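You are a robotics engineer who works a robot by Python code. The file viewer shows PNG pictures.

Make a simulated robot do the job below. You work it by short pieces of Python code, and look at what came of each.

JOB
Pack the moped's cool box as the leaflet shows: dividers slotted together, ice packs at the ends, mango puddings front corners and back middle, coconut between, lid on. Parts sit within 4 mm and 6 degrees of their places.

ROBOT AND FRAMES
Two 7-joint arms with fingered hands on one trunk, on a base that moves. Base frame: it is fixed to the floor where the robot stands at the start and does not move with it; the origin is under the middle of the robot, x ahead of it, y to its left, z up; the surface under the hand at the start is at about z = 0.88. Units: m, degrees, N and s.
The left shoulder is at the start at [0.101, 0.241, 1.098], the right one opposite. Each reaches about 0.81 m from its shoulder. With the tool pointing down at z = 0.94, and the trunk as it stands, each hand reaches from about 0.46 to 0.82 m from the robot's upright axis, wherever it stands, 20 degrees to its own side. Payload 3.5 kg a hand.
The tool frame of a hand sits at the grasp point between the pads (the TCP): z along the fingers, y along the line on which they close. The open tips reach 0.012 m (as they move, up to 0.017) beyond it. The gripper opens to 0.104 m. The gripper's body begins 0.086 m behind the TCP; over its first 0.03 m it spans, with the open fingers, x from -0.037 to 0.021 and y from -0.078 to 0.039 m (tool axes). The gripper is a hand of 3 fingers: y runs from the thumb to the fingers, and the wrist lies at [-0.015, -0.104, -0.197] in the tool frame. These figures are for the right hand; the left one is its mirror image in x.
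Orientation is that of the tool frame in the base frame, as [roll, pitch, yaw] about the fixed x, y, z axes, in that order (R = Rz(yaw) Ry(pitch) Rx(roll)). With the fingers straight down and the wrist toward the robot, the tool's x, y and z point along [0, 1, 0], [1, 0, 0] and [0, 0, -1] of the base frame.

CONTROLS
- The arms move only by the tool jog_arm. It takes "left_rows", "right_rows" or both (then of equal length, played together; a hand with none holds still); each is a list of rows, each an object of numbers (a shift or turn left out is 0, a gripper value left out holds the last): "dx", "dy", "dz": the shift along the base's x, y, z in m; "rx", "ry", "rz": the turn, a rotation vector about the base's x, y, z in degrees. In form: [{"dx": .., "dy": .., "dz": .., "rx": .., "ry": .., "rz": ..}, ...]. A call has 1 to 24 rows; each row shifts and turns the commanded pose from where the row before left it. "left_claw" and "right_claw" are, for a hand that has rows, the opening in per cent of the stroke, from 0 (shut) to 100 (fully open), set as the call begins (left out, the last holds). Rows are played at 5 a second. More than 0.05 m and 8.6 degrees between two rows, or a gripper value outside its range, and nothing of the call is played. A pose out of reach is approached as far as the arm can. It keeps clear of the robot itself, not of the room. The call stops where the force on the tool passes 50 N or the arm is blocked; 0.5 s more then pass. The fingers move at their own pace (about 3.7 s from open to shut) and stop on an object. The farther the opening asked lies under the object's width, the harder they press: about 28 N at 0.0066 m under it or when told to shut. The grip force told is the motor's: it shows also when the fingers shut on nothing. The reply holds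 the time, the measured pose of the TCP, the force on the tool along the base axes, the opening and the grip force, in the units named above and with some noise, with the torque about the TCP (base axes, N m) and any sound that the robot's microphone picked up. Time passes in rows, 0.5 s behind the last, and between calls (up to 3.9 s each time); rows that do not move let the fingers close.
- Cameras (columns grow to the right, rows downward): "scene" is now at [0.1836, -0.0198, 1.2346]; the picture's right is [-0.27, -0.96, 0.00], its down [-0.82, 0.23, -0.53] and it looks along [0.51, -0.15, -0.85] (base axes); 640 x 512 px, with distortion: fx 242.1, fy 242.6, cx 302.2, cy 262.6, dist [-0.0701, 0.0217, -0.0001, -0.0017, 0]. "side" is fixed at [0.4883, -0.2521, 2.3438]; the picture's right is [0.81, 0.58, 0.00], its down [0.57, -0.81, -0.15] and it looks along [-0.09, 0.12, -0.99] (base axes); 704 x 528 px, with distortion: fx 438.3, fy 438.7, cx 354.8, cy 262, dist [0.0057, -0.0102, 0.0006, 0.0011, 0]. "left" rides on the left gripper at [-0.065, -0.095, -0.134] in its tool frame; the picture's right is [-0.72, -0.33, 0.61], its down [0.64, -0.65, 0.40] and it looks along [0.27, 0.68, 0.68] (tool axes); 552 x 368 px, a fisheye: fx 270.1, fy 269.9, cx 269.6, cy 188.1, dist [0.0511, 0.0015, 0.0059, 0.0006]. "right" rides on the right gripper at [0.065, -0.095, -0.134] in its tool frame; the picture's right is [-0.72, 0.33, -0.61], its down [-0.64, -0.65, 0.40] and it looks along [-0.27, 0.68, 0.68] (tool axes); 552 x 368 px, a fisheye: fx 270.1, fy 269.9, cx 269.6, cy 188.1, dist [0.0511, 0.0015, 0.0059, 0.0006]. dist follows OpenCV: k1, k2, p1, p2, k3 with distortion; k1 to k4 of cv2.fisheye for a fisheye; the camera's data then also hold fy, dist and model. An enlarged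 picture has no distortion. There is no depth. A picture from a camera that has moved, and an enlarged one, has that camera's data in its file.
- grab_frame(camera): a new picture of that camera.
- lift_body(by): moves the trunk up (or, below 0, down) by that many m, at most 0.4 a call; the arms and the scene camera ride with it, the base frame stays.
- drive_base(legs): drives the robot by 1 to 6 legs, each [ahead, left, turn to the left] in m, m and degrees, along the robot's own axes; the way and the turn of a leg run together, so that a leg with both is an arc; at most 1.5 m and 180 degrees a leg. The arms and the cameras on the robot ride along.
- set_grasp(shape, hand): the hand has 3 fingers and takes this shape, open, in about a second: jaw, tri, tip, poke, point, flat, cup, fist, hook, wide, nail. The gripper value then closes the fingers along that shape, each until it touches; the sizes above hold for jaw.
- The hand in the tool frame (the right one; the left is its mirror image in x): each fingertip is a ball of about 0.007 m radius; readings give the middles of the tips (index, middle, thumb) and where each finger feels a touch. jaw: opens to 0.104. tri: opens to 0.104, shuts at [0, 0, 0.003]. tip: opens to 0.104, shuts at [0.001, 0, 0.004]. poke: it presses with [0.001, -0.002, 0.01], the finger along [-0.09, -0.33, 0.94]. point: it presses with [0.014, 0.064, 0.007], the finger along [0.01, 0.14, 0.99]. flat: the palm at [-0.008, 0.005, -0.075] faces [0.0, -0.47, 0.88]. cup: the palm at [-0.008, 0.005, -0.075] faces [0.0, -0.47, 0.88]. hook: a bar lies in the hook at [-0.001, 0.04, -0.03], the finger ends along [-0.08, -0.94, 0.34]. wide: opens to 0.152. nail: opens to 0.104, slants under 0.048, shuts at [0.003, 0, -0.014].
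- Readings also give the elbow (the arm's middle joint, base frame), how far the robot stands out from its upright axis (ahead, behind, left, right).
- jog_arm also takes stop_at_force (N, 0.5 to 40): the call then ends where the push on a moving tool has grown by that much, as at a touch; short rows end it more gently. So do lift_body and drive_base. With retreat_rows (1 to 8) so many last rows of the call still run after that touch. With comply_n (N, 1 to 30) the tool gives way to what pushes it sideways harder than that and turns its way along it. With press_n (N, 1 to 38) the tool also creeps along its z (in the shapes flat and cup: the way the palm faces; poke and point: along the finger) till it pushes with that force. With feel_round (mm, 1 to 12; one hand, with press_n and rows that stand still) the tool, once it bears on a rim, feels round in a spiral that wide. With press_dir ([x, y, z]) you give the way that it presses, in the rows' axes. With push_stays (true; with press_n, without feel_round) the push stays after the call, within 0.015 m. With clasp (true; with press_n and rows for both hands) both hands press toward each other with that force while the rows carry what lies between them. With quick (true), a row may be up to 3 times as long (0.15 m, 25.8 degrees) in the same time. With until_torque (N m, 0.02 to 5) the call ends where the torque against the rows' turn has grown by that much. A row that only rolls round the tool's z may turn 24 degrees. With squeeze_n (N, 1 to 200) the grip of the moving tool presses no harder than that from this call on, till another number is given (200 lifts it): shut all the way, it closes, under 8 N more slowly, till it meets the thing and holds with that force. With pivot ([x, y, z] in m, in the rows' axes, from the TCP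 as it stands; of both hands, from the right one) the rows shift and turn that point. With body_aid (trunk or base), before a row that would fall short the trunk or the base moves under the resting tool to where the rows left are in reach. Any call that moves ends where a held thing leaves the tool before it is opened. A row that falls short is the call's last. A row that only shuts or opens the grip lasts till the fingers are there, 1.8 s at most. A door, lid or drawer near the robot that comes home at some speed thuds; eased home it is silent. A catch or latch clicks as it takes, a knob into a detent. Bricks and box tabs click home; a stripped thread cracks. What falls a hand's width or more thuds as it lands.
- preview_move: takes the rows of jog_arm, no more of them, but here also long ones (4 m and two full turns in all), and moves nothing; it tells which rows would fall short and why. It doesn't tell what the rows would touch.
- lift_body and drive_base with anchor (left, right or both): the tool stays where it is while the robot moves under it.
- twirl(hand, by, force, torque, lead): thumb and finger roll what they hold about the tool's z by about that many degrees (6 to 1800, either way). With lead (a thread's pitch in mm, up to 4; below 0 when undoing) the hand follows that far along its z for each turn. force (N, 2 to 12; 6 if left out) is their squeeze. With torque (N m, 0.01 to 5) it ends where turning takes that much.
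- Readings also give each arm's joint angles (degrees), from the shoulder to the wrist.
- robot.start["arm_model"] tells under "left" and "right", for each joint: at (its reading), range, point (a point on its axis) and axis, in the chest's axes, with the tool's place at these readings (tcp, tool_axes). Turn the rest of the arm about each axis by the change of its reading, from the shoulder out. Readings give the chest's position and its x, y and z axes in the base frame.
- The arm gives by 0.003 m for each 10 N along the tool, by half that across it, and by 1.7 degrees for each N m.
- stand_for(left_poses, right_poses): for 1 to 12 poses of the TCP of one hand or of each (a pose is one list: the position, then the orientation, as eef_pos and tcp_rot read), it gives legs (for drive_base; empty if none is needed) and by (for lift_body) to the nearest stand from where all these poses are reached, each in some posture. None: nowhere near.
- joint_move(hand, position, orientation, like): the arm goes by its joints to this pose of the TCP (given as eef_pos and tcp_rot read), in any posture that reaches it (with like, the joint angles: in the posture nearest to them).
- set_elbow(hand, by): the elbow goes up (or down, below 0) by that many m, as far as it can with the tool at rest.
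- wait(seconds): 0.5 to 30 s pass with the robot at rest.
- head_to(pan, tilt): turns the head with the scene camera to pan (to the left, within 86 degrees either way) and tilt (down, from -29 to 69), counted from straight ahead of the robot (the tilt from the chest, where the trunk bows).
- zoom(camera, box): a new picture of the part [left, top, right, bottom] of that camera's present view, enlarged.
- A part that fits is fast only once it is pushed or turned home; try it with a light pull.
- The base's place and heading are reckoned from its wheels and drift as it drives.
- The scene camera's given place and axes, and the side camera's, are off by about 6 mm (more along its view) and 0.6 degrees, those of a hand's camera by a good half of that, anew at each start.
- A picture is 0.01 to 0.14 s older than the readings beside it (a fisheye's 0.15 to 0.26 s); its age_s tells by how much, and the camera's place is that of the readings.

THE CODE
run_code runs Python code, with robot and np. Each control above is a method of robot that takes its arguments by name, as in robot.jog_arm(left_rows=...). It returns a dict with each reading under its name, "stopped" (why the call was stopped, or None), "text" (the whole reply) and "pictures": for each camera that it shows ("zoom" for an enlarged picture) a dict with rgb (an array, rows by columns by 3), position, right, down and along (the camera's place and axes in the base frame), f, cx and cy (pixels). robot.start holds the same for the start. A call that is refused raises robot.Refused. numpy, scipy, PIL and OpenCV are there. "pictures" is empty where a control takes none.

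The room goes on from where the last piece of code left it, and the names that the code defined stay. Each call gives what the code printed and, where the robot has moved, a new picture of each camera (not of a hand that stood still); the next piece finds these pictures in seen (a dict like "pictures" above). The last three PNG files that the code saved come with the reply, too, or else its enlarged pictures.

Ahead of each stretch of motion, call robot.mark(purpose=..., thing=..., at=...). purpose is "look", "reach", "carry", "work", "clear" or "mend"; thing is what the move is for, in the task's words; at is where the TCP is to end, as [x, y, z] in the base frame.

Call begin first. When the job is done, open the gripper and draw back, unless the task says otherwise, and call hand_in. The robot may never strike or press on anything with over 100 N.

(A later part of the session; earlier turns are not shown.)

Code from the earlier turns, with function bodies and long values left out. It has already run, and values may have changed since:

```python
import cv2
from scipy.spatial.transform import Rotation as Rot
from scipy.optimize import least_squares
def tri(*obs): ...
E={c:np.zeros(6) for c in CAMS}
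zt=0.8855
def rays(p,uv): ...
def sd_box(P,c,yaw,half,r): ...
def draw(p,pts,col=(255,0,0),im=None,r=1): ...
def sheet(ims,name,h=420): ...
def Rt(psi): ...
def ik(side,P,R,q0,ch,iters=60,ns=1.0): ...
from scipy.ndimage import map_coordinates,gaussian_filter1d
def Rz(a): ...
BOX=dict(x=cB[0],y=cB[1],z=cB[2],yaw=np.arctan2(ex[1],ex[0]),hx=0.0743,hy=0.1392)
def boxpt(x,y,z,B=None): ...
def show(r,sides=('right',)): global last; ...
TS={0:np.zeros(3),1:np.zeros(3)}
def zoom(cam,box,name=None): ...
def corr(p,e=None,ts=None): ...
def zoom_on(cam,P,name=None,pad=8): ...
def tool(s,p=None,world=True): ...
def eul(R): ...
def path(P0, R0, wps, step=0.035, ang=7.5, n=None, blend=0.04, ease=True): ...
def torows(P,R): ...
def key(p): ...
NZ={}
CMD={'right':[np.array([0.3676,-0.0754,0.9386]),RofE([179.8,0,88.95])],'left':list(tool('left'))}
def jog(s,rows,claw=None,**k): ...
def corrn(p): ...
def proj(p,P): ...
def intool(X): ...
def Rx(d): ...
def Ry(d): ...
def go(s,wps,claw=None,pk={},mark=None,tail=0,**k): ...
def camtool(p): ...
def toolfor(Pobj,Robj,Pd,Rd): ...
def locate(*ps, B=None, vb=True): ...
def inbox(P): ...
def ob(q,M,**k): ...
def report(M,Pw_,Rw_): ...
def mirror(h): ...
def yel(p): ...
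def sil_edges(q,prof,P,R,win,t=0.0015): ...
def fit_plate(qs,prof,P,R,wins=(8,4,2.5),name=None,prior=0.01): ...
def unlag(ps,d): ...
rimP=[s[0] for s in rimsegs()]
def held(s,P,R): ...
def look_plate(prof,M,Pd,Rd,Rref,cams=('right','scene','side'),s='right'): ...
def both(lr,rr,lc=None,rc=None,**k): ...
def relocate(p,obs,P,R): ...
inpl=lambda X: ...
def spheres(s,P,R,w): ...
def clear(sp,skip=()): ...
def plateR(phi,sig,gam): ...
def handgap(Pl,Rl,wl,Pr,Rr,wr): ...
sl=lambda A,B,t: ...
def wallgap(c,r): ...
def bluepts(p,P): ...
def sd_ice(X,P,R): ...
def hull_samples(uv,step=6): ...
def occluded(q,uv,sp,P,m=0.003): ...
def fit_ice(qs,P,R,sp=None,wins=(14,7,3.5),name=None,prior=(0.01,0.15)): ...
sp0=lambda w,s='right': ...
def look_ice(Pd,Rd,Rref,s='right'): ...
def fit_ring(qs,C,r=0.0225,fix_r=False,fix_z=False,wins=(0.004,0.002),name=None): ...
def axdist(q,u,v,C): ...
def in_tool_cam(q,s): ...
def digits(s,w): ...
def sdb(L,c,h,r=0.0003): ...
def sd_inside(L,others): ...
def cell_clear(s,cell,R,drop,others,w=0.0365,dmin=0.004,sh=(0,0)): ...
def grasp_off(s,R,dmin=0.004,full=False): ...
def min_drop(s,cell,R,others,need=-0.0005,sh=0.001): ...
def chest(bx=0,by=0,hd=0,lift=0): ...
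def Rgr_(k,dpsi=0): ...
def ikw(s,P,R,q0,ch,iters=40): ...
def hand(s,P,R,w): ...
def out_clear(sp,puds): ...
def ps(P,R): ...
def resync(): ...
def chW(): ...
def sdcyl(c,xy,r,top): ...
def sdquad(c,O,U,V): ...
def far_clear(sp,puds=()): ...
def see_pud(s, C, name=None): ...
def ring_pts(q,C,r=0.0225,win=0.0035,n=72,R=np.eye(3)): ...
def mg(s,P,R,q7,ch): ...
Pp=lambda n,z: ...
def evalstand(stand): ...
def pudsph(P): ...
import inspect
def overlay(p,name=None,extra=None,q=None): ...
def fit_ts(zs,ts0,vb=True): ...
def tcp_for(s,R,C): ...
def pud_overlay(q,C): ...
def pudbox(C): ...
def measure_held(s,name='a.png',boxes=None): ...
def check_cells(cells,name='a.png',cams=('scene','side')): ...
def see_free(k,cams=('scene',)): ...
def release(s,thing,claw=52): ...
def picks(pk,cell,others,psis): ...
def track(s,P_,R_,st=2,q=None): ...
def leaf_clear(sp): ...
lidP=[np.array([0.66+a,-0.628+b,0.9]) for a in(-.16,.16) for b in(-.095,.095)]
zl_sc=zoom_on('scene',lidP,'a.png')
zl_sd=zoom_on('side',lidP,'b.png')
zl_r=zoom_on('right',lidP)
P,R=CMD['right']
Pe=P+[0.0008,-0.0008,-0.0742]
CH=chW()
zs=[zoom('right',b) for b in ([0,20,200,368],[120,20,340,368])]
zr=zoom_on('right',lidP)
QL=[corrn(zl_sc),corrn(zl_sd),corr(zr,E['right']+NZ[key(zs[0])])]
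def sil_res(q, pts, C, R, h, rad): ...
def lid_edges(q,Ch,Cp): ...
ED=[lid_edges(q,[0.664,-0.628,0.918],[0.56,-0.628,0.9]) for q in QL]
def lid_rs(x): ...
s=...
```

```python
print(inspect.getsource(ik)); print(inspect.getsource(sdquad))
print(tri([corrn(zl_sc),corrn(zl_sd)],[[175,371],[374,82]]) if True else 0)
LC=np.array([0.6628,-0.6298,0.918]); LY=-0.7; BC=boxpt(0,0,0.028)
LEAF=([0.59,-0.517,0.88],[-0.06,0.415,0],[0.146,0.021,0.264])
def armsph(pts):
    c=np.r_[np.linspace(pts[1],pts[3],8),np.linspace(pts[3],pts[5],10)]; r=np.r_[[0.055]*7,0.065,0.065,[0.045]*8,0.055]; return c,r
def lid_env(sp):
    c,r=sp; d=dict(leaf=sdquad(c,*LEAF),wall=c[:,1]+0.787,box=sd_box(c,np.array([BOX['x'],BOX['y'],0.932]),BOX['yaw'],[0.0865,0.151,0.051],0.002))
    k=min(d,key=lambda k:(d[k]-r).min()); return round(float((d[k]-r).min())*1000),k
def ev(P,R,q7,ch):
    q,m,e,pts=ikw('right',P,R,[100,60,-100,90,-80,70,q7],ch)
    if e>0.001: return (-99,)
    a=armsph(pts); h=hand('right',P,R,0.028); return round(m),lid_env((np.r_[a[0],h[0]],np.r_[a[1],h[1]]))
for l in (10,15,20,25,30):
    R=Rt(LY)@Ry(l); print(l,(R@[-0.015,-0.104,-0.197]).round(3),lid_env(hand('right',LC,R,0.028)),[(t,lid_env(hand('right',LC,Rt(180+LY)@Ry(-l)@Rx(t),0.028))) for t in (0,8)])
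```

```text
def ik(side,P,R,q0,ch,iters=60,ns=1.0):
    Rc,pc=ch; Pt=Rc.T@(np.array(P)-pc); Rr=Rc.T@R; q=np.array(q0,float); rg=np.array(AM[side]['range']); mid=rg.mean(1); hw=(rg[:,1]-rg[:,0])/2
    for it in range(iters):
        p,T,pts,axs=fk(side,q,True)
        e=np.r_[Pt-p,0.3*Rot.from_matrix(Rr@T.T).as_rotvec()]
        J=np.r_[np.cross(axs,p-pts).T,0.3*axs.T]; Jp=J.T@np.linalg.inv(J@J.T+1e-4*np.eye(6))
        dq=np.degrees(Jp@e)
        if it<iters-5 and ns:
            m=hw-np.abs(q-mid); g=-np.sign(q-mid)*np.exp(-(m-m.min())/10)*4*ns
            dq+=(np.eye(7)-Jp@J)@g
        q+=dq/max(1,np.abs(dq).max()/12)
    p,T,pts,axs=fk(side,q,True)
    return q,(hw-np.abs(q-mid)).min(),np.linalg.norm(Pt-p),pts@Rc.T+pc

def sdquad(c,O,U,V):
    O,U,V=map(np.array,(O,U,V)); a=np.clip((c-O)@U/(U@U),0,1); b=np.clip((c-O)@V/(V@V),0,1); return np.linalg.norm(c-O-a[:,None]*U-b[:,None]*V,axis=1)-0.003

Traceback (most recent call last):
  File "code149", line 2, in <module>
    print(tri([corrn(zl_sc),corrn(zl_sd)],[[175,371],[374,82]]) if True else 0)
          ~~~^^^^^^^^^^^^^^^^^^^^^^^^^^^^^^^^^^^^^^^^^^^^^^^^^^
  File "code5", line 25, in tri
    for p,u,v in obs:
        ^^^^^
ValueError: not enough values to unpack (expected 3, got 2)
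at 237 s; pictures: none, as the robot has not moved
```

```python
print(tri([(corrn(zl_sc),175,371),(corrn(zl_sd),374,82)]))
zt=zoom_on('scene',[[0.736,-0.496,1.144]],'a.png',pad=25); print(proj(corr(zt),[[0.736,-0.496,1.144]]),proj(corrn(zl_sd),[[0.736,-0.496,1.144]]))
LC=np.array([0.6628,-0.6298,0.918]); LY=-0.7; BC=boxpt(0,0,0.028)
LEAF=([0.59,-0.517,0.88],[-0.06,0.415,0],[0.146,0.021,0.264])
def armsph(pts):
    c=np.r_[np.linspace(pts[1],pts[3],8),np.linspace(pts[3],pts[5],10)]; r=np.r_[[0.055]*7,0.065,0.065,[0.045]*8,0.055]; return c,r
def lid_env(sp):
    c,r=sp; d=dict(leaf=sdquad(c,*LEAF),wall=c[:,1]+0.787,box=sd_box(c,np.array([BOX['x'],BOX['y'],0.932]),BOX['yaw'],[0.0865,0.151,0.051],0.002))
    k=min(d,key=lambda k:(d[k]-r).min()); return round(float((d[k]-r).min())*1000),k
def ev(P,R,q7,ch):
    q,m,e,pts=ikw('right',P,R,[100,60,-100,90,-80,70,q7],ch)
    if e>0.001: return (-99,)
    a=armsph(pts); h=hand('right',P,R,0.028); return round(m),lid_env((np.r_[a[0],h[0]],np.r_[a[1],h[1]]))
for l in (-10,0,10,15,20,25,30):
    R=Rt(LY)@Ry(l); print(l,(R@[-0.015,-0.104,-0.197]).round(3),lid_env(hand('right',LC,R,0.028)),[(t,lid_env(hand('right',LC,Rt(LY)@Ry(l)@Rx(t),0.028))) for t in (-8,8)],[(t,lid_env(hand('right',LC,Rt(180+LY)@Ry(-l)@Rx(t),0.028))) for t in (0,8)])
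```

```text
Traceback (most recent call last):
  File "code150", line 1, in <module>
    print(tri([(corrn(zl_sc),175,371),(corrn(zl_sd),374,82)]))
          ~~~^^^^^^^^^^^^^^^^^^^^^^^^^^^^^^^^^^^^^^^^^^^^^^^^
  File "code5", line 25, in tri
    for p,u,v in obs:
        ^^^^^
ValueError: not enough values to unpack (expected 3, got 2)
at 237 s; pictures: none, as the robot has not moved
```

```python
print(tri((corrn(zl_sc),175,371),(corrn(zl_sd),374,82)))
print(proj(corrn(zl_sd),[[0.736,-0.496,1.144]]))
LC=np.array([0.6628,-0.6298,0.918]); LY=-0.7; BC=boxpt(0,0,0.028)
LEAF=([0.59,-0.517,0.88],[-0.06,0.415,0],[0.146,0.021,0.264])
def armsph(pts):
    c=np.r_[np.linspace(pts[1],pts[3],8),np.linspace(pts[3],pts[5],10)]; r=np.r_[[0.055]*7,0.065,0.065,[0.045]*8,0.055]; return c,r
def lid_env(sp):
    c,r=sp; d=dict(leaf=sdquad(c,*LEAF),wall=c[:,1]+0.787,box=sd_box(c,np.array([BOX['x'],BOX['y'],0.932]),BOX['yaw'],[0.0865,0.151,0.051],0.002))
    k=min(d,key=lambda k:(d[k]-r).min()); return round(float((d[k]-r).min())*1000),k
def ev(P,R,q7,ch):
    q,m,e,pts=ikw('right',P,R,[100,60,-100,90,-80,70,q7],ch)
    if e>0.001: return (-99,)
    a=armsph(pts); h=hand('right',P,R,0.028); return round(m),lid_env((np.r_[a[0],h[0]],np.r_[a[1],h[1]]))
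for l in (-30,-25,-20,-15,-10,0,10,20):
    R=Rt(LY)@Ry(l); print(l,(R@[-0.015,-0.104,-0.197]).round(3),lid_env(hand('right',LC,R,0.028)),[(t,lid_env(hand('right',LC,Rt(LY)@Ry(l)@Rx(t),0.028))) for t in (-8,8)],[(t,lid_env(hand('right',LC,Rt(180+LY)@Ry(-l)@Rx(t),0.028))) for t in (0,8)])
```

```text
(array([ 0.5953, -0.5155,  0.8824]), [0.0013, 0.0013])
[[548.1749 268.8529]]
-30 [0.087 0.103 0.178] (-13, 'leaf') [(-8, (-23, 'leaf')), (8, (9, 'leaf'))] [(0, (-3, 'wall')), (8, (25, 'wall'))]
-25 [0.071 0.103 0.185] (-25, 'leaf') [(-8, (-39, 'leaf')), (8, (2, 'leaf'))] [(0, (-3, 'wall')), (8, (25, 'wall'))]
-20 [0.055 0.103 0.19 ] (-30, 'leaf') [(-8, (-54, 'leaf')), (8, (-1, 'leaf'))] [(0, (-3, 'wall')), (8, (26, 'wall'))]
-15 [0.038 0.104 0.194] (-27, 'leaf') [(-8, (-47, 'leaf')), (8, (1, 'leaf'))] [(0, (-3, 'wall')), (8, (26, 'wall'))]
-10 [0.021 0.104 0.197] (-17, 'leaf') [(-8, (-32, 'leaf')), (8, (8, 'leaf'))] [(0, (-2, 'wall')), (8, (26, 'wall'))]
0 [-0.014  0.104  0.197] (9, 'leaf') [(-8, (-5, 'leaf')), (8, (29, 'leaf'))] [(0, (-2, 'wall')), (8, (26, 'wall'))]
10 [-0.048  0.105  0.191] (5, 'leaf') [(-8, (-3, 'leaf')), (8, (25, 'leaf'))] [(0, (-2, 'wall')), (8, (27, 'wall'))]
20 [-0.08   0.105  0.18 ] (7, 'leaf') [(-8, (-16, 'leaf')), (8, (30, 'leaf'))] [(0, (-1, 'wall')), (8, (27, 'wall'))]
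at 237 s; pictures: none, as the robot has not moved
```

```python
LEAF=([0.595,-0.5155,0.88],[-0.06,0.415,0],[0.146,0.021,0.264]); LC=np.array([0.661,-0.6298,0.922]); BC=boxpt(0,0,0.032)
for l in (25,30,35,40): print(l,[(t,lid_env(hand('right',LC,Rt(LY)@Rx(t)@Ry(l),0.028))) for t in (-2,0,2)])
l=32; Rp=Rt(LY)@Ry(l); RA=Rt(89.4)@Ry(l); RB=Rt(-90.6)@Ry(l)
for bx in (-0.085,-0.04,0.0,0.03):
    for by in (-0.118,-0.06,0.0):
        for lf in (0.119,0.0):
            ch=chest(bx,by,-3.85,lf)
            print((bx,by,lf),'pick',ev(LC,Rp,-60,ch),'A',[ev(BC+[0,0,z],RA,-100,ch)[0] for z in (0,0.04)],'B',[ev(BC+[0,0,z],RB,40,ch)[0] for z in (0,0.04)])
```

```text
25 [(-2, (16, 'leaf')), (0, (20, 'leaf')), (2, (25, 'leaf'))]
30 [(-2, (25, 'leaf')), (0, (30, 'leaf')), (2, (34, 'leaf'))]
35 [(-2, (35, 'leaf')), (0, (39, 'leaf')), (2, (43, 'leaf'))]
40 [(-2, (45, 'leaf')), (0, (48, 'leaf')), (2, (52, 'leaf'))]
(-0.085, -0.118, 0.119) pick (-99,) A [12, 11] B [8, 5]
(-0.085, -0.118, 0.0) pick (34, (33, 'leaf')) A [6, 9] B [1, -4]
(-0.085, -0.06, 0.119) pick (-99,) A [18, 17] B [8, 5]
(-0.085, -0.06, 0.0) pick (-99,) A [12, 15] B [0, -5]
(-0.085, 0.0, 0.119) pick (-99,) A [18, 21] B [7, 5]
(-0.085, 0.0, 0.0) pick (-99,) A [20, 23] B [-1, -6]
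(-0.04, -0.118, 0.119) pick (22, (33, 'leaf')) A [3, 2] B [12, 10]
(-0.04, -0.118, 0.0) pick (36, (33, 'leaf')) A [-3, 1] B [4, -1]
(-0.04, -0.06, 0.119) pick (-99,) A [9, 9] B [11, 9]
(-0.04, -0.06, 0.0) pick (38, (33, 'leaf')) A [4, 7] B [3, -3]
(-0.04, 0.0, 0.119) pick (-99,) A [17, 18] B [9, 7]
(-0.04, 0.0, 0.0) pick (31, (33, 'leaf')) A [13, 16] B [0, -5]
(0.0, -0.118, 0.119) pick (32, (33, 'leaf')) A [-5, -6] B [15, 13]
(0.0, -0.118, 0.0) pick (33, (33, 'leaf')) A [-9, -5] B [7, 2]
(0.0, -0.06, 0.119) pick (36, (33, 'leaf')) A [3, 2] B [13, 11]
(0.0, -0.06, 0.0) pick (34, (33, 'leaf')) A [-2, 2] B [5, -1]
(0.0, 0.0, 0.119) pick (-99,) A [12, 11] B [11, 8]
(0.0, 0.0, 0.0) pick (37, (33, 'leaf')) A [8, 11] B [0, -6]
(0.03, -0.118, 0.119) pick (28, (33, 'leaf')) A [-10, -11] B [18, 15]
(0.03, -0.118, 0.0) pick (32, (33, 'leaf')) A [-14, -9] B [9, 4]
(0.03, -0.06, 0.119) pick (30, (33, 'leaf')) A [-2, -3] B [15, 13]
(0.03, -0.06, 0.0) pick (32, (33, 'leaf')) A [-5, -2] B [6, 0]
(0.03, 0.0, 0.119) pick (37, (33, 'leaf')) A [8, 7] B [11, 9]
(0.03, 0.0, 0.0) pick (34, (33, 'leaf')) A [5, 8] B [0, -6]
at 237 s; pictures: none, as the robot has not moved
```

```python
DRV=0.09; dW=Rz(np.radians(-4.2)+TS[3][2])@[DRV,0,0]
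l=31; Rp=Rt(LY)@Ry(l); RB=Rt(-90.64)@Ry(l)
ch2=(CH[0],CH[1]+dW)
def lidpts(P,R):
    Rl=R@Rp.T@Rz(np.radians(LY)); g=[(a,b,c) for a in np.linspace(-.151,.151,16) for b in np.linspace(-.0865,.0865,8) for c in (-0.04,-0.019)]
    return np.array(g)@Rl.T+P+R@Rp.T@[0.0018,0,0],np.zeros(len(g))
wl_=[(LC+[-0.004,0,0.025],Rp),(np.array([0.60,-0.625,1.045]),Rp),(np.array([0.50,-0.60,1.055]),sl(Rp,RB,0.1)),(np.array([0.40,-0.46,1.055]),sl(Rp,RB,0.7)),(BC+[0,0,0.035],RB),(BC+[0,0,0.02],RB)]
P_,R_=path(LC,Rp,wl_,n=24,blend=0.05); q=ikw('right',LC,Rp,[100,60,-100,90,-80,70,-60],ch2)[0]
for i in range(25):
    R=R_[i].as_matrix(); q,m,e,pts=ik('right',P_[i],R,q,ch2); print(i,P_[i].round(3),round(m),round(e,4),q.round(),'lid',lid_env(lidpts(P_[i],R)),'hand',lid_env(hand('right',P_[i],R,0.014)),'arm',lid_env(armsph(pts)))
P,R=CMD['right']
seq=[(P,R),(np.array([0.40,-0.52,1.04]),sl(R,Rp,0.6)),(np.array([0.52,-0.622,0.99]),Rp),(LC-dW,Rp)]+[(w[0]-dW,w[1]) for w in wl_]+[(BC-dW,RB)]
rows=torows(np.array([w[0] for w in seq]),Rot.from_matrix([w[1] for w in seq])); print(robot.preview_move(right_rows=rows)['text'])
```

```text
0 [ 0.661 -0.63   0.922] 32 0.0 [  91.   39. -110.   56. -132.   60.  -43.] lid (24, 'leaf') hand (31, 'leaf') arm (83, 'leaf')
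1 [ 0.658 -0.63   0.936] 32 0.0 [  92.   40. -109.   59. -132.   62.  -43.] lid (26, 'leaf') hand (40, 'leaf') arm (92, 'leaf')
2 [ 0.648 -0.629  0.961] 32 0.0 [  96.   44. -109.   65. -132.   65.  -43.] lid (27, 'leaf') hand (59, 'leaf') arm (113, 'leaf')
3 [ 0.635 -0.628  0.985] 32 0.0 [  99.   48. -109.   72. -132.   69.  -43.] lid (28, 'leaf') hand (82, 'leaf') arm (136, 'wall')
4 [ 0.621 -0.627  1.009] 32 0.0 [ 102.   51. -108.   79. -132.   73.  -43.] lid (30, 'leaf') hand (93, 'leaf') arm (124, 'wall')
5 [ 0.606 -0.625  1.032] 33 0.0 [ 105.   54. -108.   84. -131.   77.  -44.] lid (30, 'leaf') hand (107, 'leaf') arm (114, 'wall')
6 [ 0.586 -0.621  1.045] 33 0.0 [ 108.   57. -109.   90. -131.   81.  -41.] lid (29, 'leaf') hand (116, 'wall') arm (105, 'wall')
7 [ 0.56  -0.615  1.049] 30 0.0 [ 111.   60. -111.   98. -131.   85.  -37.] lid (28, 'leaf') hand (124, 'wall') arm (97, 'wall')
8 [ 0.533 -0.608  1.052] 25 0.0 [ 114.   62. -113.  104. -130.   90.  -32.] lid (29, 'box') hand (132, 'wall') arm (91, 'wall')
9 [ 0.508 -0.6    1.054] 21 0.0 [ 117.   63. -116.  110. -129.   94.  -27.] lid (31, 'box') hand (131, 'box') arm (88, 'wall')
10 [ 0.492 -0.588  1.055] 17 0.0 [ 121.   61. -121.  113. -125.   98.  -19.] lid (32, 'box') hand (118, 'box') arm (93, 'wall')
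11 [ 0.48  -0.573  1.055] 14 0.0 [ 124.   56. -125.  114. -119.  101.   -9.] lid (32, 'box') hand (106, 'box') arm (107, 'wall')
12 [ 0.469 -0.557  1.055] 12 0.0 [ 127.   51. -129.  114. -111.  103.   -0.] lid (32, 'box') hand (92, 'box') arm (124, 'wall')
13 [ 0.458 -0.542  1.055] 11 0.0 [ 129.   45. -132.  113. -104.  104.    8.] lid (32, 'box') hand (77, 'box') arm (142, 'wall')
14 [ 0.447 -0.526  1.055] 11 0.0 [ 130.   41. -133.  112.  -97.  104.   15.] lid (32, 'box') hand (66, 'box') arm (160, 'wall')
15 [ 0.436 -0.511  1.055] 11 0.0 [ 130.   37. -134.  111.  -89.  104.   22.] lid (32, 'box') hand (58, 'box') arm (177, 'wall')
16 [ 0.425 -0.496  1.055] 10 0.0 [ 130.   33. -134.  109.  -83.  105.   28.] lid (32, 'box') hand (56, 'box') arm (179, 'box')
17 [ 0.414 -0.48   1.055] 10 0.0 [ 130.   30. -135.  108.  -76.  105.   34.] lid (32, 'box') hand (56, 'box') arm (179, 'box')
18 [ 0.403 -0.464  1.055] 10 0.0 [ 130.   27. -134.  106.  -70.  105.   40.] lid (32, 'box') hand (56, 'box') arm (179, 'box')
19 [ 0.39  -0.444  1.054] 11 0.0 [ 129.   24. -134.  105.  -64.  104.   46.] lid (31, 'box') hand (55, 'box') arm (179, 'box')
20 [ 0.375 -0.42   1.053] 11 0.0 [ 129.   22. -133.  104.  -57.  104.   52.] lid (30, 'box') hand (54, 'box') arm (178, 'box')
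21 [ 0.361 -0.397  1.052] 12 0.0 [ 128.   20. -131.  103.  -52.  103.   59.] lid (29, 'box') hand (53, 'box') arm (177, 'box')
22 [ 0.346 -0.373  1.051] 13 0.0 [ 126.   18. -129.  103.  -47.  102.   66.] lid (28, 'box') hand (52, 'box') arm (175, 'box')
23 [ 0.335 -0.355  1.043] 14 0.0 [ 124.   17. -127.  102.  -44.  101.   72.] lid (20, 'box') hand (44, 'box') arm (167, 'box')
24 [ 0.332 -0.35   1.035] 15 0.0 [ 122.   17. -127.  102.  -45.  100.   74.] lid (12, 'box') hand (35, 'box') arm (159, 'box')
every row is in reach
right fingertips at the last pose, as now bent (base frame): [[0.207, -0.352, 1.014], [0.208, -0.337, 1.005], [0.278, -0.347, 1.011]]
at 237 s; pictures: scene, side
```

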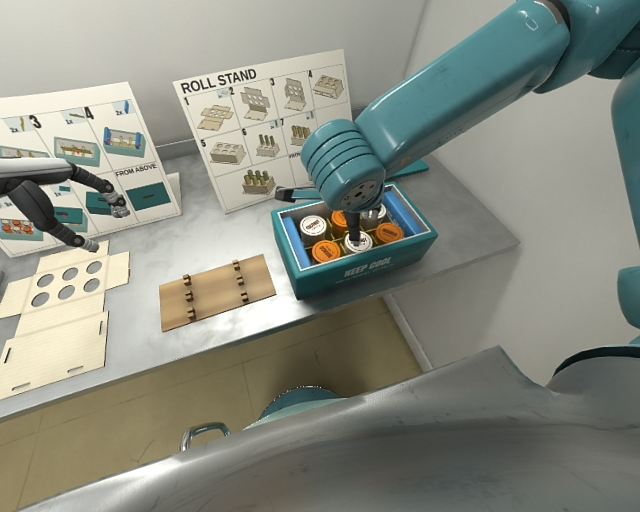

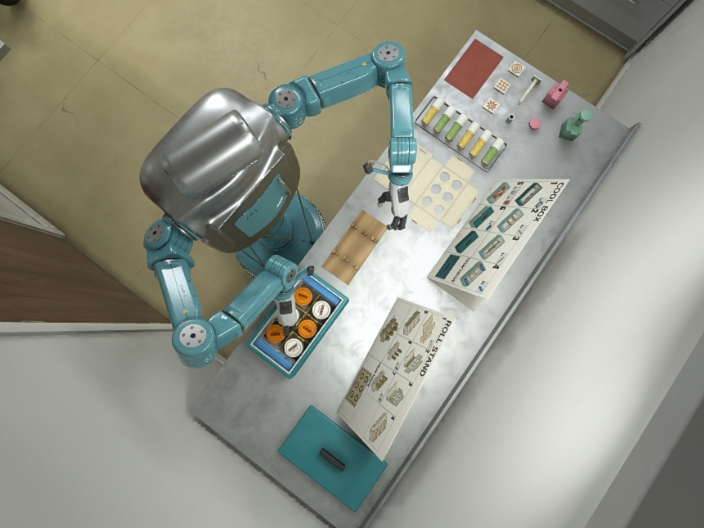

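```python
P,R=CMD['right']; pre=LC+[-0.03,0,0.05]-dW
wps=[(P+[0.008,-0.01,0.027],sl(R,Rp,0.03)),(np.array([0.44,-0.53,1.03]),sl(R,Rp,0.7)),(pre,Rp)]
P_,R_=path(P,R,wps,n=14,blend=0.05); print([lid_env(hand('right',P_[i],R_[i].as_matrix(),0.034)) for i in range(15)])
r=go('right',wps,38,pk=dict(n=14,blend=0.05),mark=('reach','lid'),tail=1)
check_cells(['FL','FM','FR','BL','BM','BR'],name='c.png')
zoom_on('side',rimP,'a.png'); zoom_on('scene',rimP,'b.png')
```

```text
[(12, 'box'), (24, 'box'), (37, 'box'), (36, 'box'), (35, 'box'), (35, 'box'), (34, 'box'), (34, 'box'), (34, 'box'), (38, 'box'), (51, 'box'), (69, 'box'), (88, 'box'), (87, 'box'), (86, 'box')]
t 240.1 stopped: None
  right [0.54, -0.6277, 0.9713] [179.8, -31.4, -0.5] F [0.3, -0.5, 0.5] T [0.03, 0.01, 0.02] w 0.0402 gf 0.0
   q [103.1, 45.9, -119.6, 72.6, -129.3, 64.3, -37.4] elbow [0.1725, -0.5778, 1.2338] tips [[0.0056, 0.0266, 0.0037], [-0.0107, 0.0274, 0.0042], [0.0, -0.0267, 0.0038]]
   right joints allow a turn about the tool's z of [50.0, -40.0]
   cmd [ 0.5412 -0.6238  0.972 ] [-180.   -31.    -0.7] meas [ 0.5426 -0.6229  0.971 ] [179.74 -31.37  -0.15] diff mm [ 1.4  0.9 -1. ]
locate scene [[(0, 30), (1, 30), (2, 30), (3, 30)]] [ 0.3  0.1 -0.  -0.  -0.5 -0.3] rms 0.07
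locate side [[(0, 30), (1, 30), (2, 30), (3, 30)]] [ 0.  -0.   0.  -0.   0.1  0.4] rms 0.05
ring [ 0.2964 -0.2781  0.9605  0.0225] [('scene', 72), ('side', 72)] med 0.18
FL off mm [-0.1 -1.1 -0.1]
ring [ 0.2969 -0.35    0.9605  0.0225] [('scene', 72), ('side', 72)] med 0.19
FM off mm [ 1.3 -0.  -0.1]
ring [ 0.2952 -0.4215  0.9606  0.0225] [('scene', 72), ('side', 72)] med 0.49
FR off mm [0.3 1.5 0.1]
ring [ 0.3689 -0.2784  0.9604  0.0225] [('scene', 72), ('side', 72)] med 0.21
BL off mm [-0.5 -0.6 -0.1]
ring [ 0.3677 -0.3514  0.9607  0.0225] [('scene', 72), ('side', 72)] med 0.48
BM off mm [-0.9 -0.6  0.1]
ring [ 0.367  -0.4229  0.9606  0.0225] [('scene', 72), ('side', 72)] med 0.47
BR off mm [-0.8  0.8  0.1]
at 240 s; pictures: scene, right, side, a.png, b.png
```

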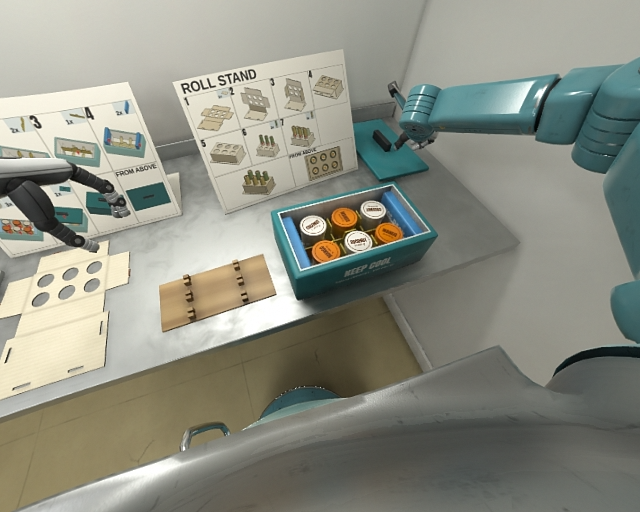

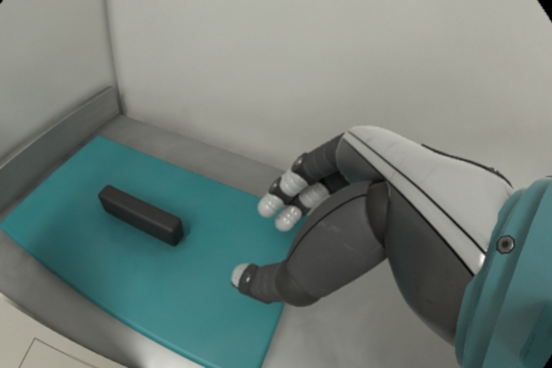

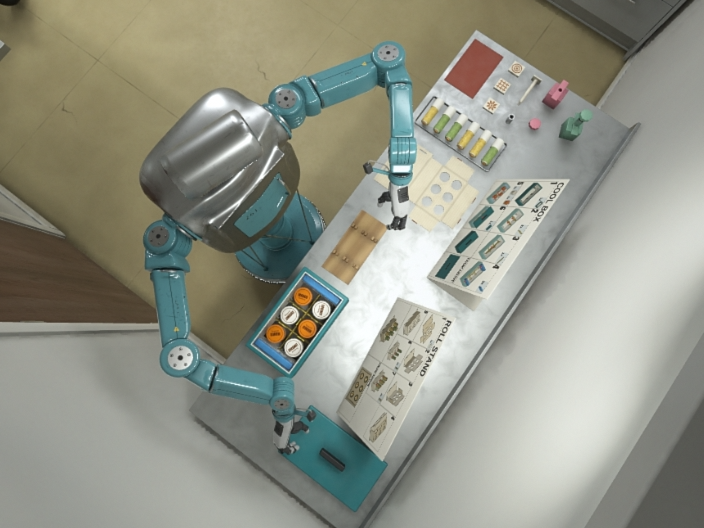

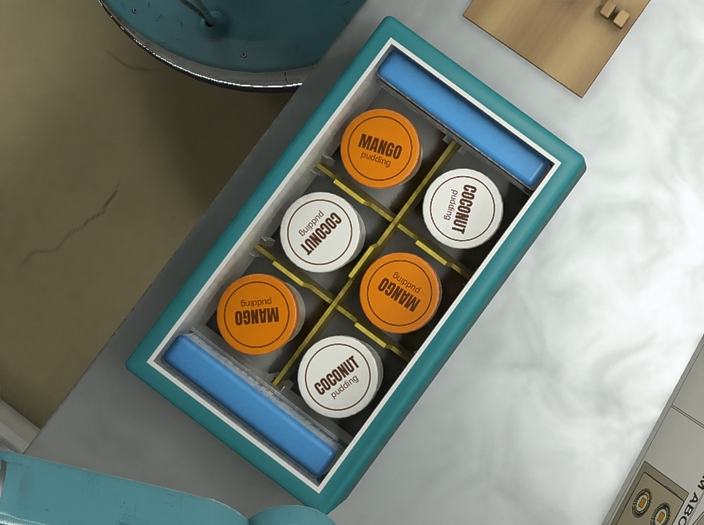

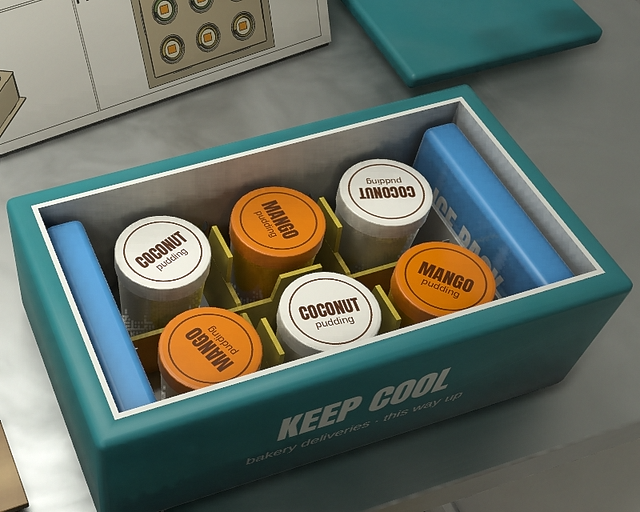

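```python
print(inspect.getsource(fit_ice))
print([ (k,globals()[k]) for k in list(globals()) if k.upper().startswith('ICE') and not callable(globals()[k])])
qs_={}
for sgn in (1,-1):
    pts=[boxpt(a,sgn*b,c) for a in(-.075,.075) for b in (0.105,0.14) for c in (0,-0.03)]
    qs_[sgn]=[corrn(zoom_on(c,pts,pad=4)) for c in ('side','scene')]
sheet([qs_[1][0]['rgb'],qs_[-1][0]['rgb']],'a.png'); sheet([qs_[1][1]['rgb'],qs_[-1][1]['rgb']],'b.png')
```

```text
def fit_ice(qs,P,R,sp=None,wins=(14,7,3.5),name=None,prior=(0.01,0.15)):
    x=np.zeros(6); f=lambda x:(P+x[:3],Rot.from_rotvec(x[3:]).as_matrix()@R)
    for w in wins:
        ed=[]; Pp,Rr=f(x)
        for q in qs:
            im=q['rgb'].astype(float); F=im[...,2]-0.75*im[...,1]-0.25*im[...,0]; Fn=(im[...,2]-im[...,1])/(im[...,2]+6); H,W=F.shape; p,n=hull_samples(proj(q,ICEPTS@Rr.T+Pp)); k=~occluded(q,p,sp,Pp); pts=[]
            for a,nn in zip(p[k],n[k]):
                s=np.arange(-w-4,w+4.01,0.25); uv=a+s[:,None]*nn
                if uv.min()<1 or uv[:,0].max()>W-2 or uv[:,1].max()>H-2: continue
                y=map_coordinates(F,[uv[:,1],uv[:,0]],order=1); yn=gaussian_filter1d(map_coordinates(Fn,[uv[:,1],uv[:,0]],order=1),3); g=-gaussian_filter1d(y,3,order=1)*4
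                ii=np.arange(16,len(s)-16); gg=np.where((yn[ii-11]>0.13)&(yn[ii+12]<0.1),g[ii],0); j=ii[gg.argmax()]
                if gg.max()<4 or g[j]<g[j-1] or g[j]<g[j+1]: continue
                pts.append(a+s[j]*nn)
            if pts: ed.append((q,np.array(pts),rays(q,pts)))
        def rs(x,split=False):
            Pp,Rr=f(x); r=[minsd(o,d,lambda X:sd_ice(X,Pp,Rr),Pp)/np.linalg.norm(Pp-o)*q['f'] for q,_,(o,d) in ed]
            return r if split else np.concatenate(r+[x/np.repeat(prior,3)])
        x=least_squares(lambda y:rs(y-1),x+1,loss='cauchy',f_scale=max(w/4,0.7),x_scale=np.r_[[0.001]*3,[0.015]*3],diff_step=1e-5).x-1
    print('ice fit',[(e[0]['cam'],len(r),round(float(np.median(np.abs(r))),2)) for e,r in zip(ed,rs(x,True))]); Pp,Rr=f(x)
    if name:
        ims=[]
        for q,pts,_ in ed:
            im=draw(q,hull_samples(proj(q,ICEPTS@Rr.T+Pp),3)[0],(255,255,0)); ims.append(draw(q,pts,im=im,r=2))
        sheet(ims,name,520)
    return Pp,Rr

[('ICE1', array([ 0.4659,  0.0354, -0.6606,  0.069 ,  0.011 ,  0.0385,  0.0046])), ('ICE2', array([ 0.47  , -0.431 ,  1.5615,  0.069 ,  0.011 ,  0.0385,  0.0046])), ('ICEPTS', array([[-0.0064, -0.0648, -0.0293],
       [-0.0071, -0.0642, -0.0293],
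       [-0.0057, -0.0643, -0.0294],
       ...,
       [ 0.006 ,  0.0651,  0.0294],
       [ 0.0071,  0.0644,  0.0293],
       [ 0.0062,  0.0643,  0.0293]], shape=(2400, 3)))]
at 240 s; pictures: a.png, b.png
```

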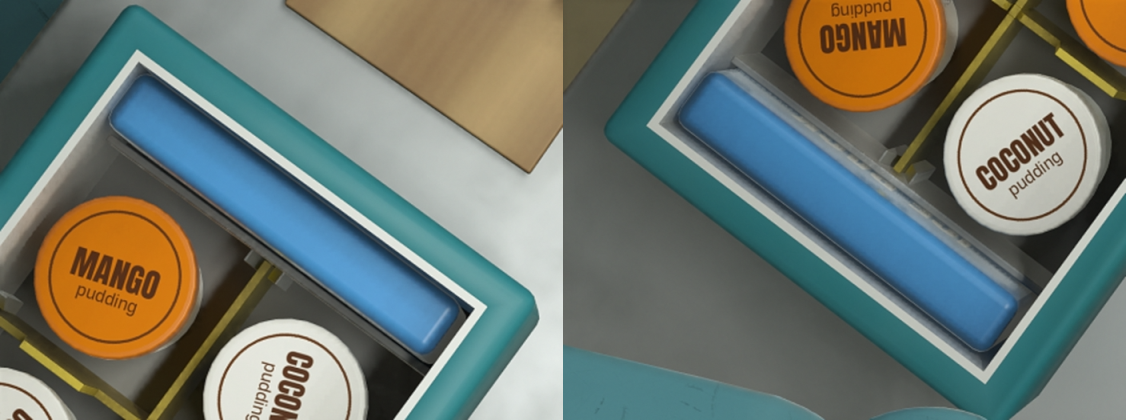

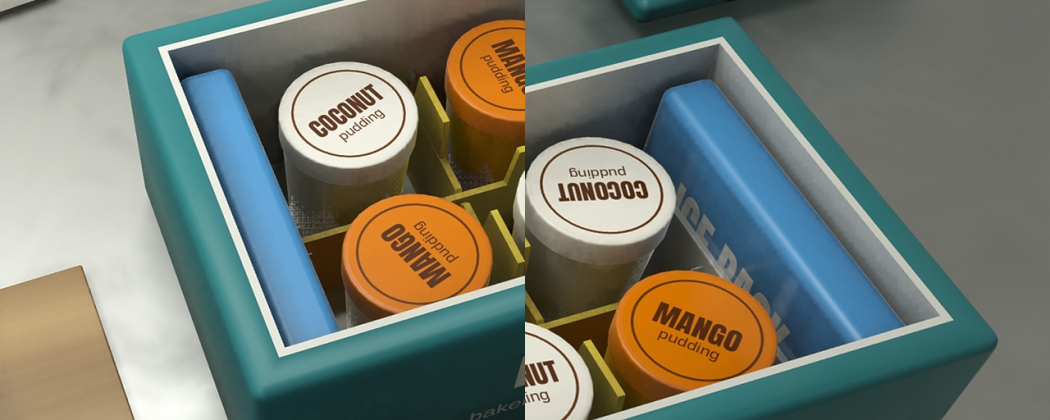

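```python
robot.mark(purpose='reach',thing='lid',at=[float(v) for v in pre+dW])
old={s:[CMD[s][0].copy(),CMD[s][1].copy()] for s in CMD}
r=show(robot.drive_base(legs=[[DRV,0,0]]),('left','right')); print(r['robot x, y, heading'])
STAND=4; TS[4]=TS[3].copy()
zs=[zoom_on(c,rimP) for c in ('scene','left')]; t=fit_ts(zs[:1],TS[4]); t=fit_ts(zs[:1],t); fit_ts(zs[1:],t)
```

```text
t 241.5 stopped: None
  left [0.4633, 0.0471, 1.0896] [-177.5, 19.4, 60.7] F [-0.4, -0.6, -0.2] T [-0.01, 0.01, 0.0] w 0.054 gf 0.0
   q [92.5, 68.8, -74.1, 119.3, 94.8, -62.3, 31.7] elbow [0.2383, 0.369, 1.2185] tips [[-0.0057, 0.0337, 0.004], [0.0116, 0.0343, 0.0036], [0.0, -0.0352, 0.0028]]
  right [0.6309, -0.633, 0.9696] [179.7, -31.4, -0.4] F [0.3, 1.0, -0.8] T [0.01, 0.02, -0.01] w 0.0402 gf 0.1
   q [103.1, 46.0, -119.7, 72.7, -129.4, 64.4, -37.4] elbow [0.2617, -0.5843, 1.2332] tips [[0.0056, 0.0266, 0.0037], [-0.0107, 0.0274, 0.0042], [0.0, -0.0267, 0.0038]]
[0.0026, -0.1263, -4.4]
scene [(0, 30), (1, 30), (2, 30), (3, 30)] [-0.0016  0.0015  0.007 ] box in base [ 0.3313 -0.3542  0.9828] 0.10348033472551625
all [-0.0016  0.0015  0.007 ] box in base [ 0.3313 -0.3542  0.9828] 0.10348033472551625
scene [(0, 30), (1, 30), (2, 30), (3, 30)] [-0.0017  0.0014  0.0073] box in base [ 0.3313 -0.3542  0.9828] 0.09785389708390606
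all [-0.0017  0.0014  0.0073] box in base [ 0.3313 -0.3542  0.9828] 0.09785389708390606
left [(0, 30), (1, 12), (2, 30), (3, 30)] [-0.0028 -0.0041  0.0104] box in base [ 0.3314 -0.3498  0.9828] 2.261728562020268
all [-0.0028 -0.0041  0.0104] box in base [ 0.3314 -0.3498  0.9828] 2.261728562020268
at 242 s; pictures: scene, right, left, side, 937_zoom.png, 939_zoom.png
```

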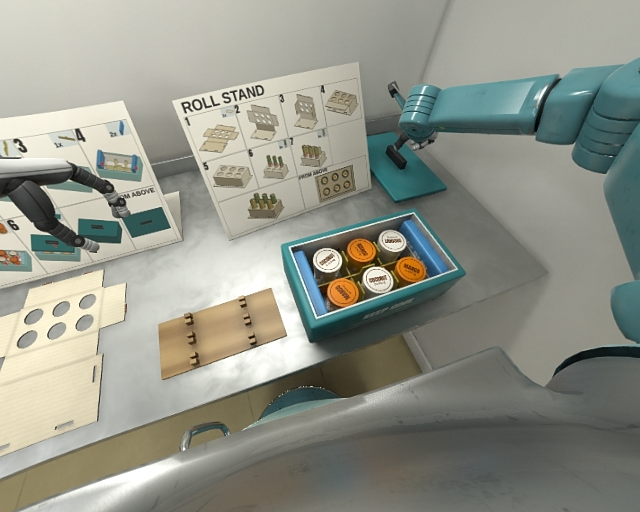

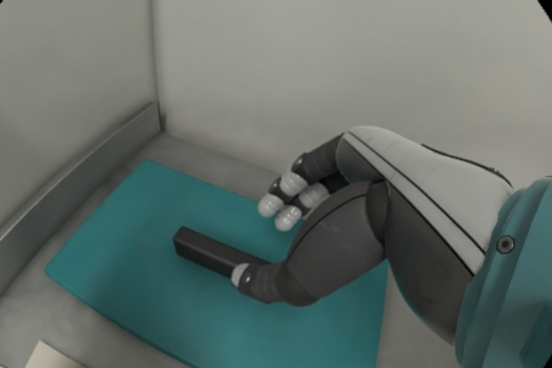

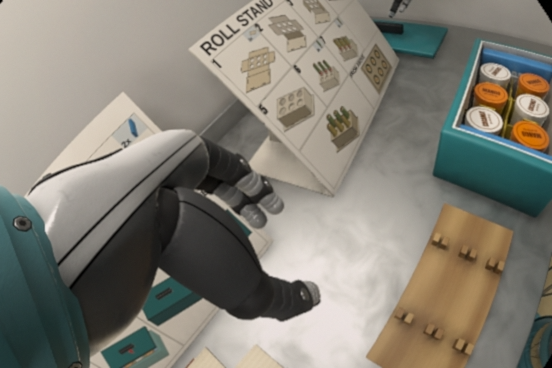

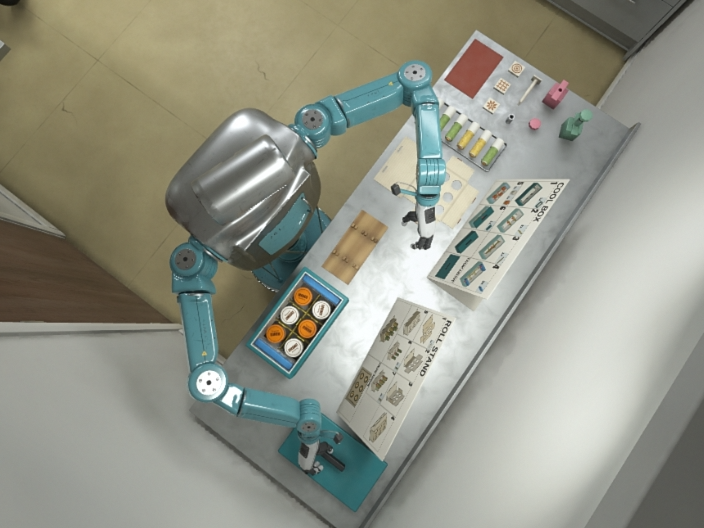

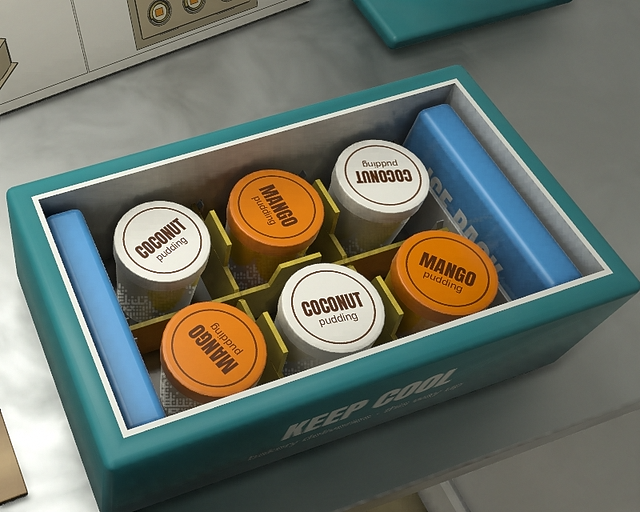

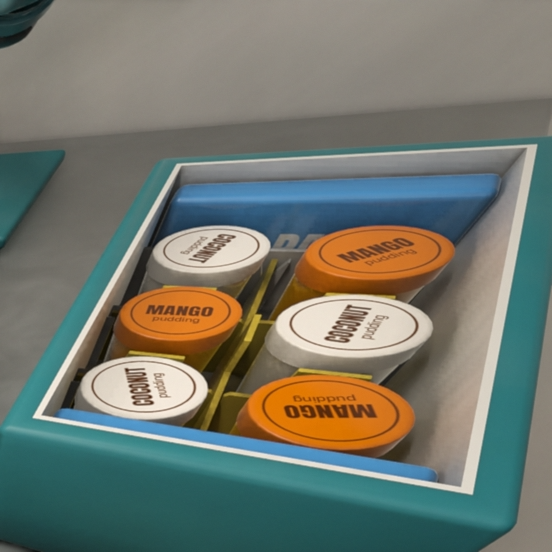

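```python
TS[4]=t; resync(); CH=chW(); print(CMD['right'][0],eul(CMD['right'][1]))
CMD['right'][1]=Rz(np.radians(0.1))@Rp
def rbox_pts(h,rad):
    u=np.random.RandomState(0).randn(300,3); u/=np.linalg.norm(u,axis=1)[:,None]
    return np.concatenate([np.array([a,b,c])*(np.array(h)-rad)+u*rad for a in(-1,1) for b in(-1,1) for c in(-1,1)])
# lid frame: origin at the middle of the plate's top face, x along the handle
LPARTS={'plate':([0,0,-0.006],[0.151,0.0865,0.006],0.004),'handle':([0,0,0.014],[0.045,0.008,0.014],0.004)}
def fit_lid(qs,P,R,sp=None,wins=(14,7,4),name=None,prior=(0.01,0.05),parts=('plate','handle')):
    x=np.zeros(6); f=lambda x:(P+x[:3],Rot.from_rotvec(x[3:]).as_matrix()@R)
    for w in wins:
        ed=[]; Pp,Rr=f(x)
        for q in qs:
            im=q['rgb'].astype(float); F=(im[...,1]+im[...,2])/2-im[...,0]; Fn=F/(im[...,1]+6); H,W=F.shape
            for nm in parts:
                c,h,rad=LPARTS[nm]; X=(rbox_pts(h,rad)+c)@Rr.T+Pp
                if ((X-q['position'])@q['along']).min()<0.01:
                    X=np.concatenate([X[i*300:(i+1)*300]*(1-a)+X[j*300:(j+1)*300]*a for i in range(8) for j in range(i) for a in np.linspace(0,1,9)]); X=X[(X-q['position'])@q['along']>0.02]
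                p,n=hull_samples(proj(q,X)); k=(p.min(1)>0)&(p[:,0]<W)&(p[:,1]<H); p,n=p[k],n[k]
                if not len(p): continue
                k=~occluded(q,p,sp,Pp+q['along']*0.3) if sp is not None else np.ones(len(p),bool); pts=[]; sg=1 if nm=='plate' else -1
                for a,nn in zip(p[k],n[k]*sg):
                    s=np.arange(-w-4,w+4.01,0.25); uv=a+s[:,None]*nn
                    if uv.min()<1 or uv[:,0].max()>W-2 or uv[:,1].max()>H-2: continue
                    y=map_coordinates(F,[uv[:,1],uv[:,0]],order=1); yn=gaussian_filter1d(map_coordinates(Fn,[uv[:,1],uv[:,0]],order=1),3); g=-gaussian_filter1d(y,3,order=1)*4
                    ii=np.arange(16,len(s)-16); gg=np.where((yn[ii-12]>0.3)&(yn[ii+12]<0.25),g[ii],0); j=ii[gg.argmax()]
                    if gg.max()<3 or g[j]<g[j-1] or g[j]<g[j+1]: continue
                    pts.append(a+s[j]*nn)
                if pts: ed.append((q,nm,np.array(pts)))
        def rs(x,split=False):
            Pp,Rr=f(x); r=[sil_res(q,pts,Pp+Rr@LPARTS[nm][0],Rr,*LPARTS[nm][1:])/np.linalg.norm(Pp-q['position'])*q['f'] for q,nm,pts in ed]
            return r if split else np.concatenate(r+[x/np.repeat(prior,3)])
        x=least_squares(lambda y:rs(y-1),x+1,loss='cauchy',f_scale=max(w/4,0.7),x_scale=np.r_[[0.001]*3,[0.01]*3],diff_step=1e-5).x-1
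    Pp,Rr=f(x); print('lid fit',[(e[0]['cam'],e[1],len(r),round(float(np.median(np.abs(r))),2)) for e,r in zip(ed,rs(x,True))],Pp,eul(Rr))
    if name: sheet([draw(q,np.concatenate([p for qq,_,p in ed if qq is q]+[np.zeros((1,2))]),r=2) for q in qs],name)
    return Pp,Rr
qs=[corr(zoom('right',b)) for b in ([30,140,260,368],[150,190,300,320],[280,200,440,368])]
Pt,Rt_=tool('right'); L0=np.array([0.6628,-0.6298,0.9027])
PLd,RLd=fit_lid(qs,L0,Rz(np.radians(-0.7)),sp=hand('right',Pt,Rt_,0.027),name='a.png'); print('rel',PLd-Pt,'by map',L0-Pt,'tool',Pt,eul(Rt_))
```

```text
[ 0.635  -0.6268  0.9699] [179.77 -31.39  -0.14]
lid fit [('right', 'plate', 166, 0.2), ('right', 'handle', 44, 0.37), ('right', 'plate', 28, 0.23), ('right', 'handle', 72, 0.34)] [ 0.6649 -0.6302  0.9012] [ 0.67  0.4  -0.61]
rel [ 0.0286 -0.0035 -0.069 ] by map [ 0.0265 -0.0031 -0.0676] tool [ 0.6363 -0.6267  0.9703] [179.77 -31.39  -0.14]
at 242 s; pictures: a.png
```

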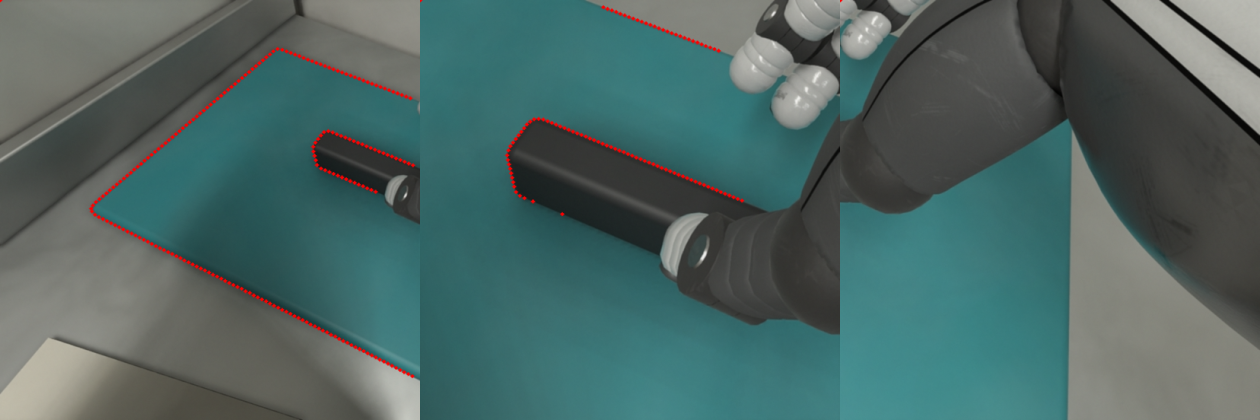

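```python
P,R=CMD['right']; Rg=Rz(np.radians(-0.45))@R; Pg=P+[0.0263,-0.0042,-0.049]
r=go('right',[(Pg,Rg)],pk=dict(n=6),mark=('reach','lid'),tail=2)
def see_lid(P0,R0,w,name='a.png',boxes=([0,110,240,368],[150,170,320,330],[340,220,440,368])):
    qs=[corr(zoom('right',b)) for b in boxes]; Pt,Rt_=tool('right')
    c,rr_=digits('right',w); sp=(c@Rt_.T+Pt,rr_+0.002)
    PL_,RL_=fit_lid(qs,P0,R0,sp=sp,name=name); return PL_,RL_,Pt,Rt_
PLd,RLd,Pt,Rt_=see_lid(PLd,RLd,0.027); print('rel',PLd-Pt,eul(Rt_))
```

```text
t 243.2 stopped: None
  right [0.6586, -0.6377, 0.9233] [179.9, -31.2, -1.2] F [-0.4, 0.1, 1.1] T [-0.03, 0.05, 0.03] w 0.0402 gf 0.2
   q [94.2, 37.7, -118.6, 56.1, -127.7, 56.9, -39.1] elbow [0.291, -0.554, 1.1924] tips [[0.0056, 0.0266, 0.0037], [-0.0107, 0.0274, 0.0042], [0.0, -0.0267, 0.0038]]
   left_mean force [0.15, 0.16, -0.28]
   right_mean force [0.44, 0.33, 0.12]
   right joints allow a turn about the tool's z of [30.0, -40.0]
   cmd [ 0.6613 -0.631   0.9209] [180.   -31.    -1.05] meas [ 0.6621 -0.6311  0.9226] [179.77 -31.25  -0.63] diff mm [ 0.8 -0.1  1.7]
lid fit [('right', 'plate', 144, 0.2), ('right', 'handle', 25, 0.25), ('right', 'plate', 8, 0.2), ('right', 'handle', 41, 0.42), ('right', 'plate', 20, 0.11)] [ 0.6636 -0.6296  0.9014] [-0.46 -0.02 -0.71]
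rel [ 0.0008  0.0012 -0.0206] [179.77 -31.25  -0.63]
at 243 s; pictures: scene, right, side, a.png
```

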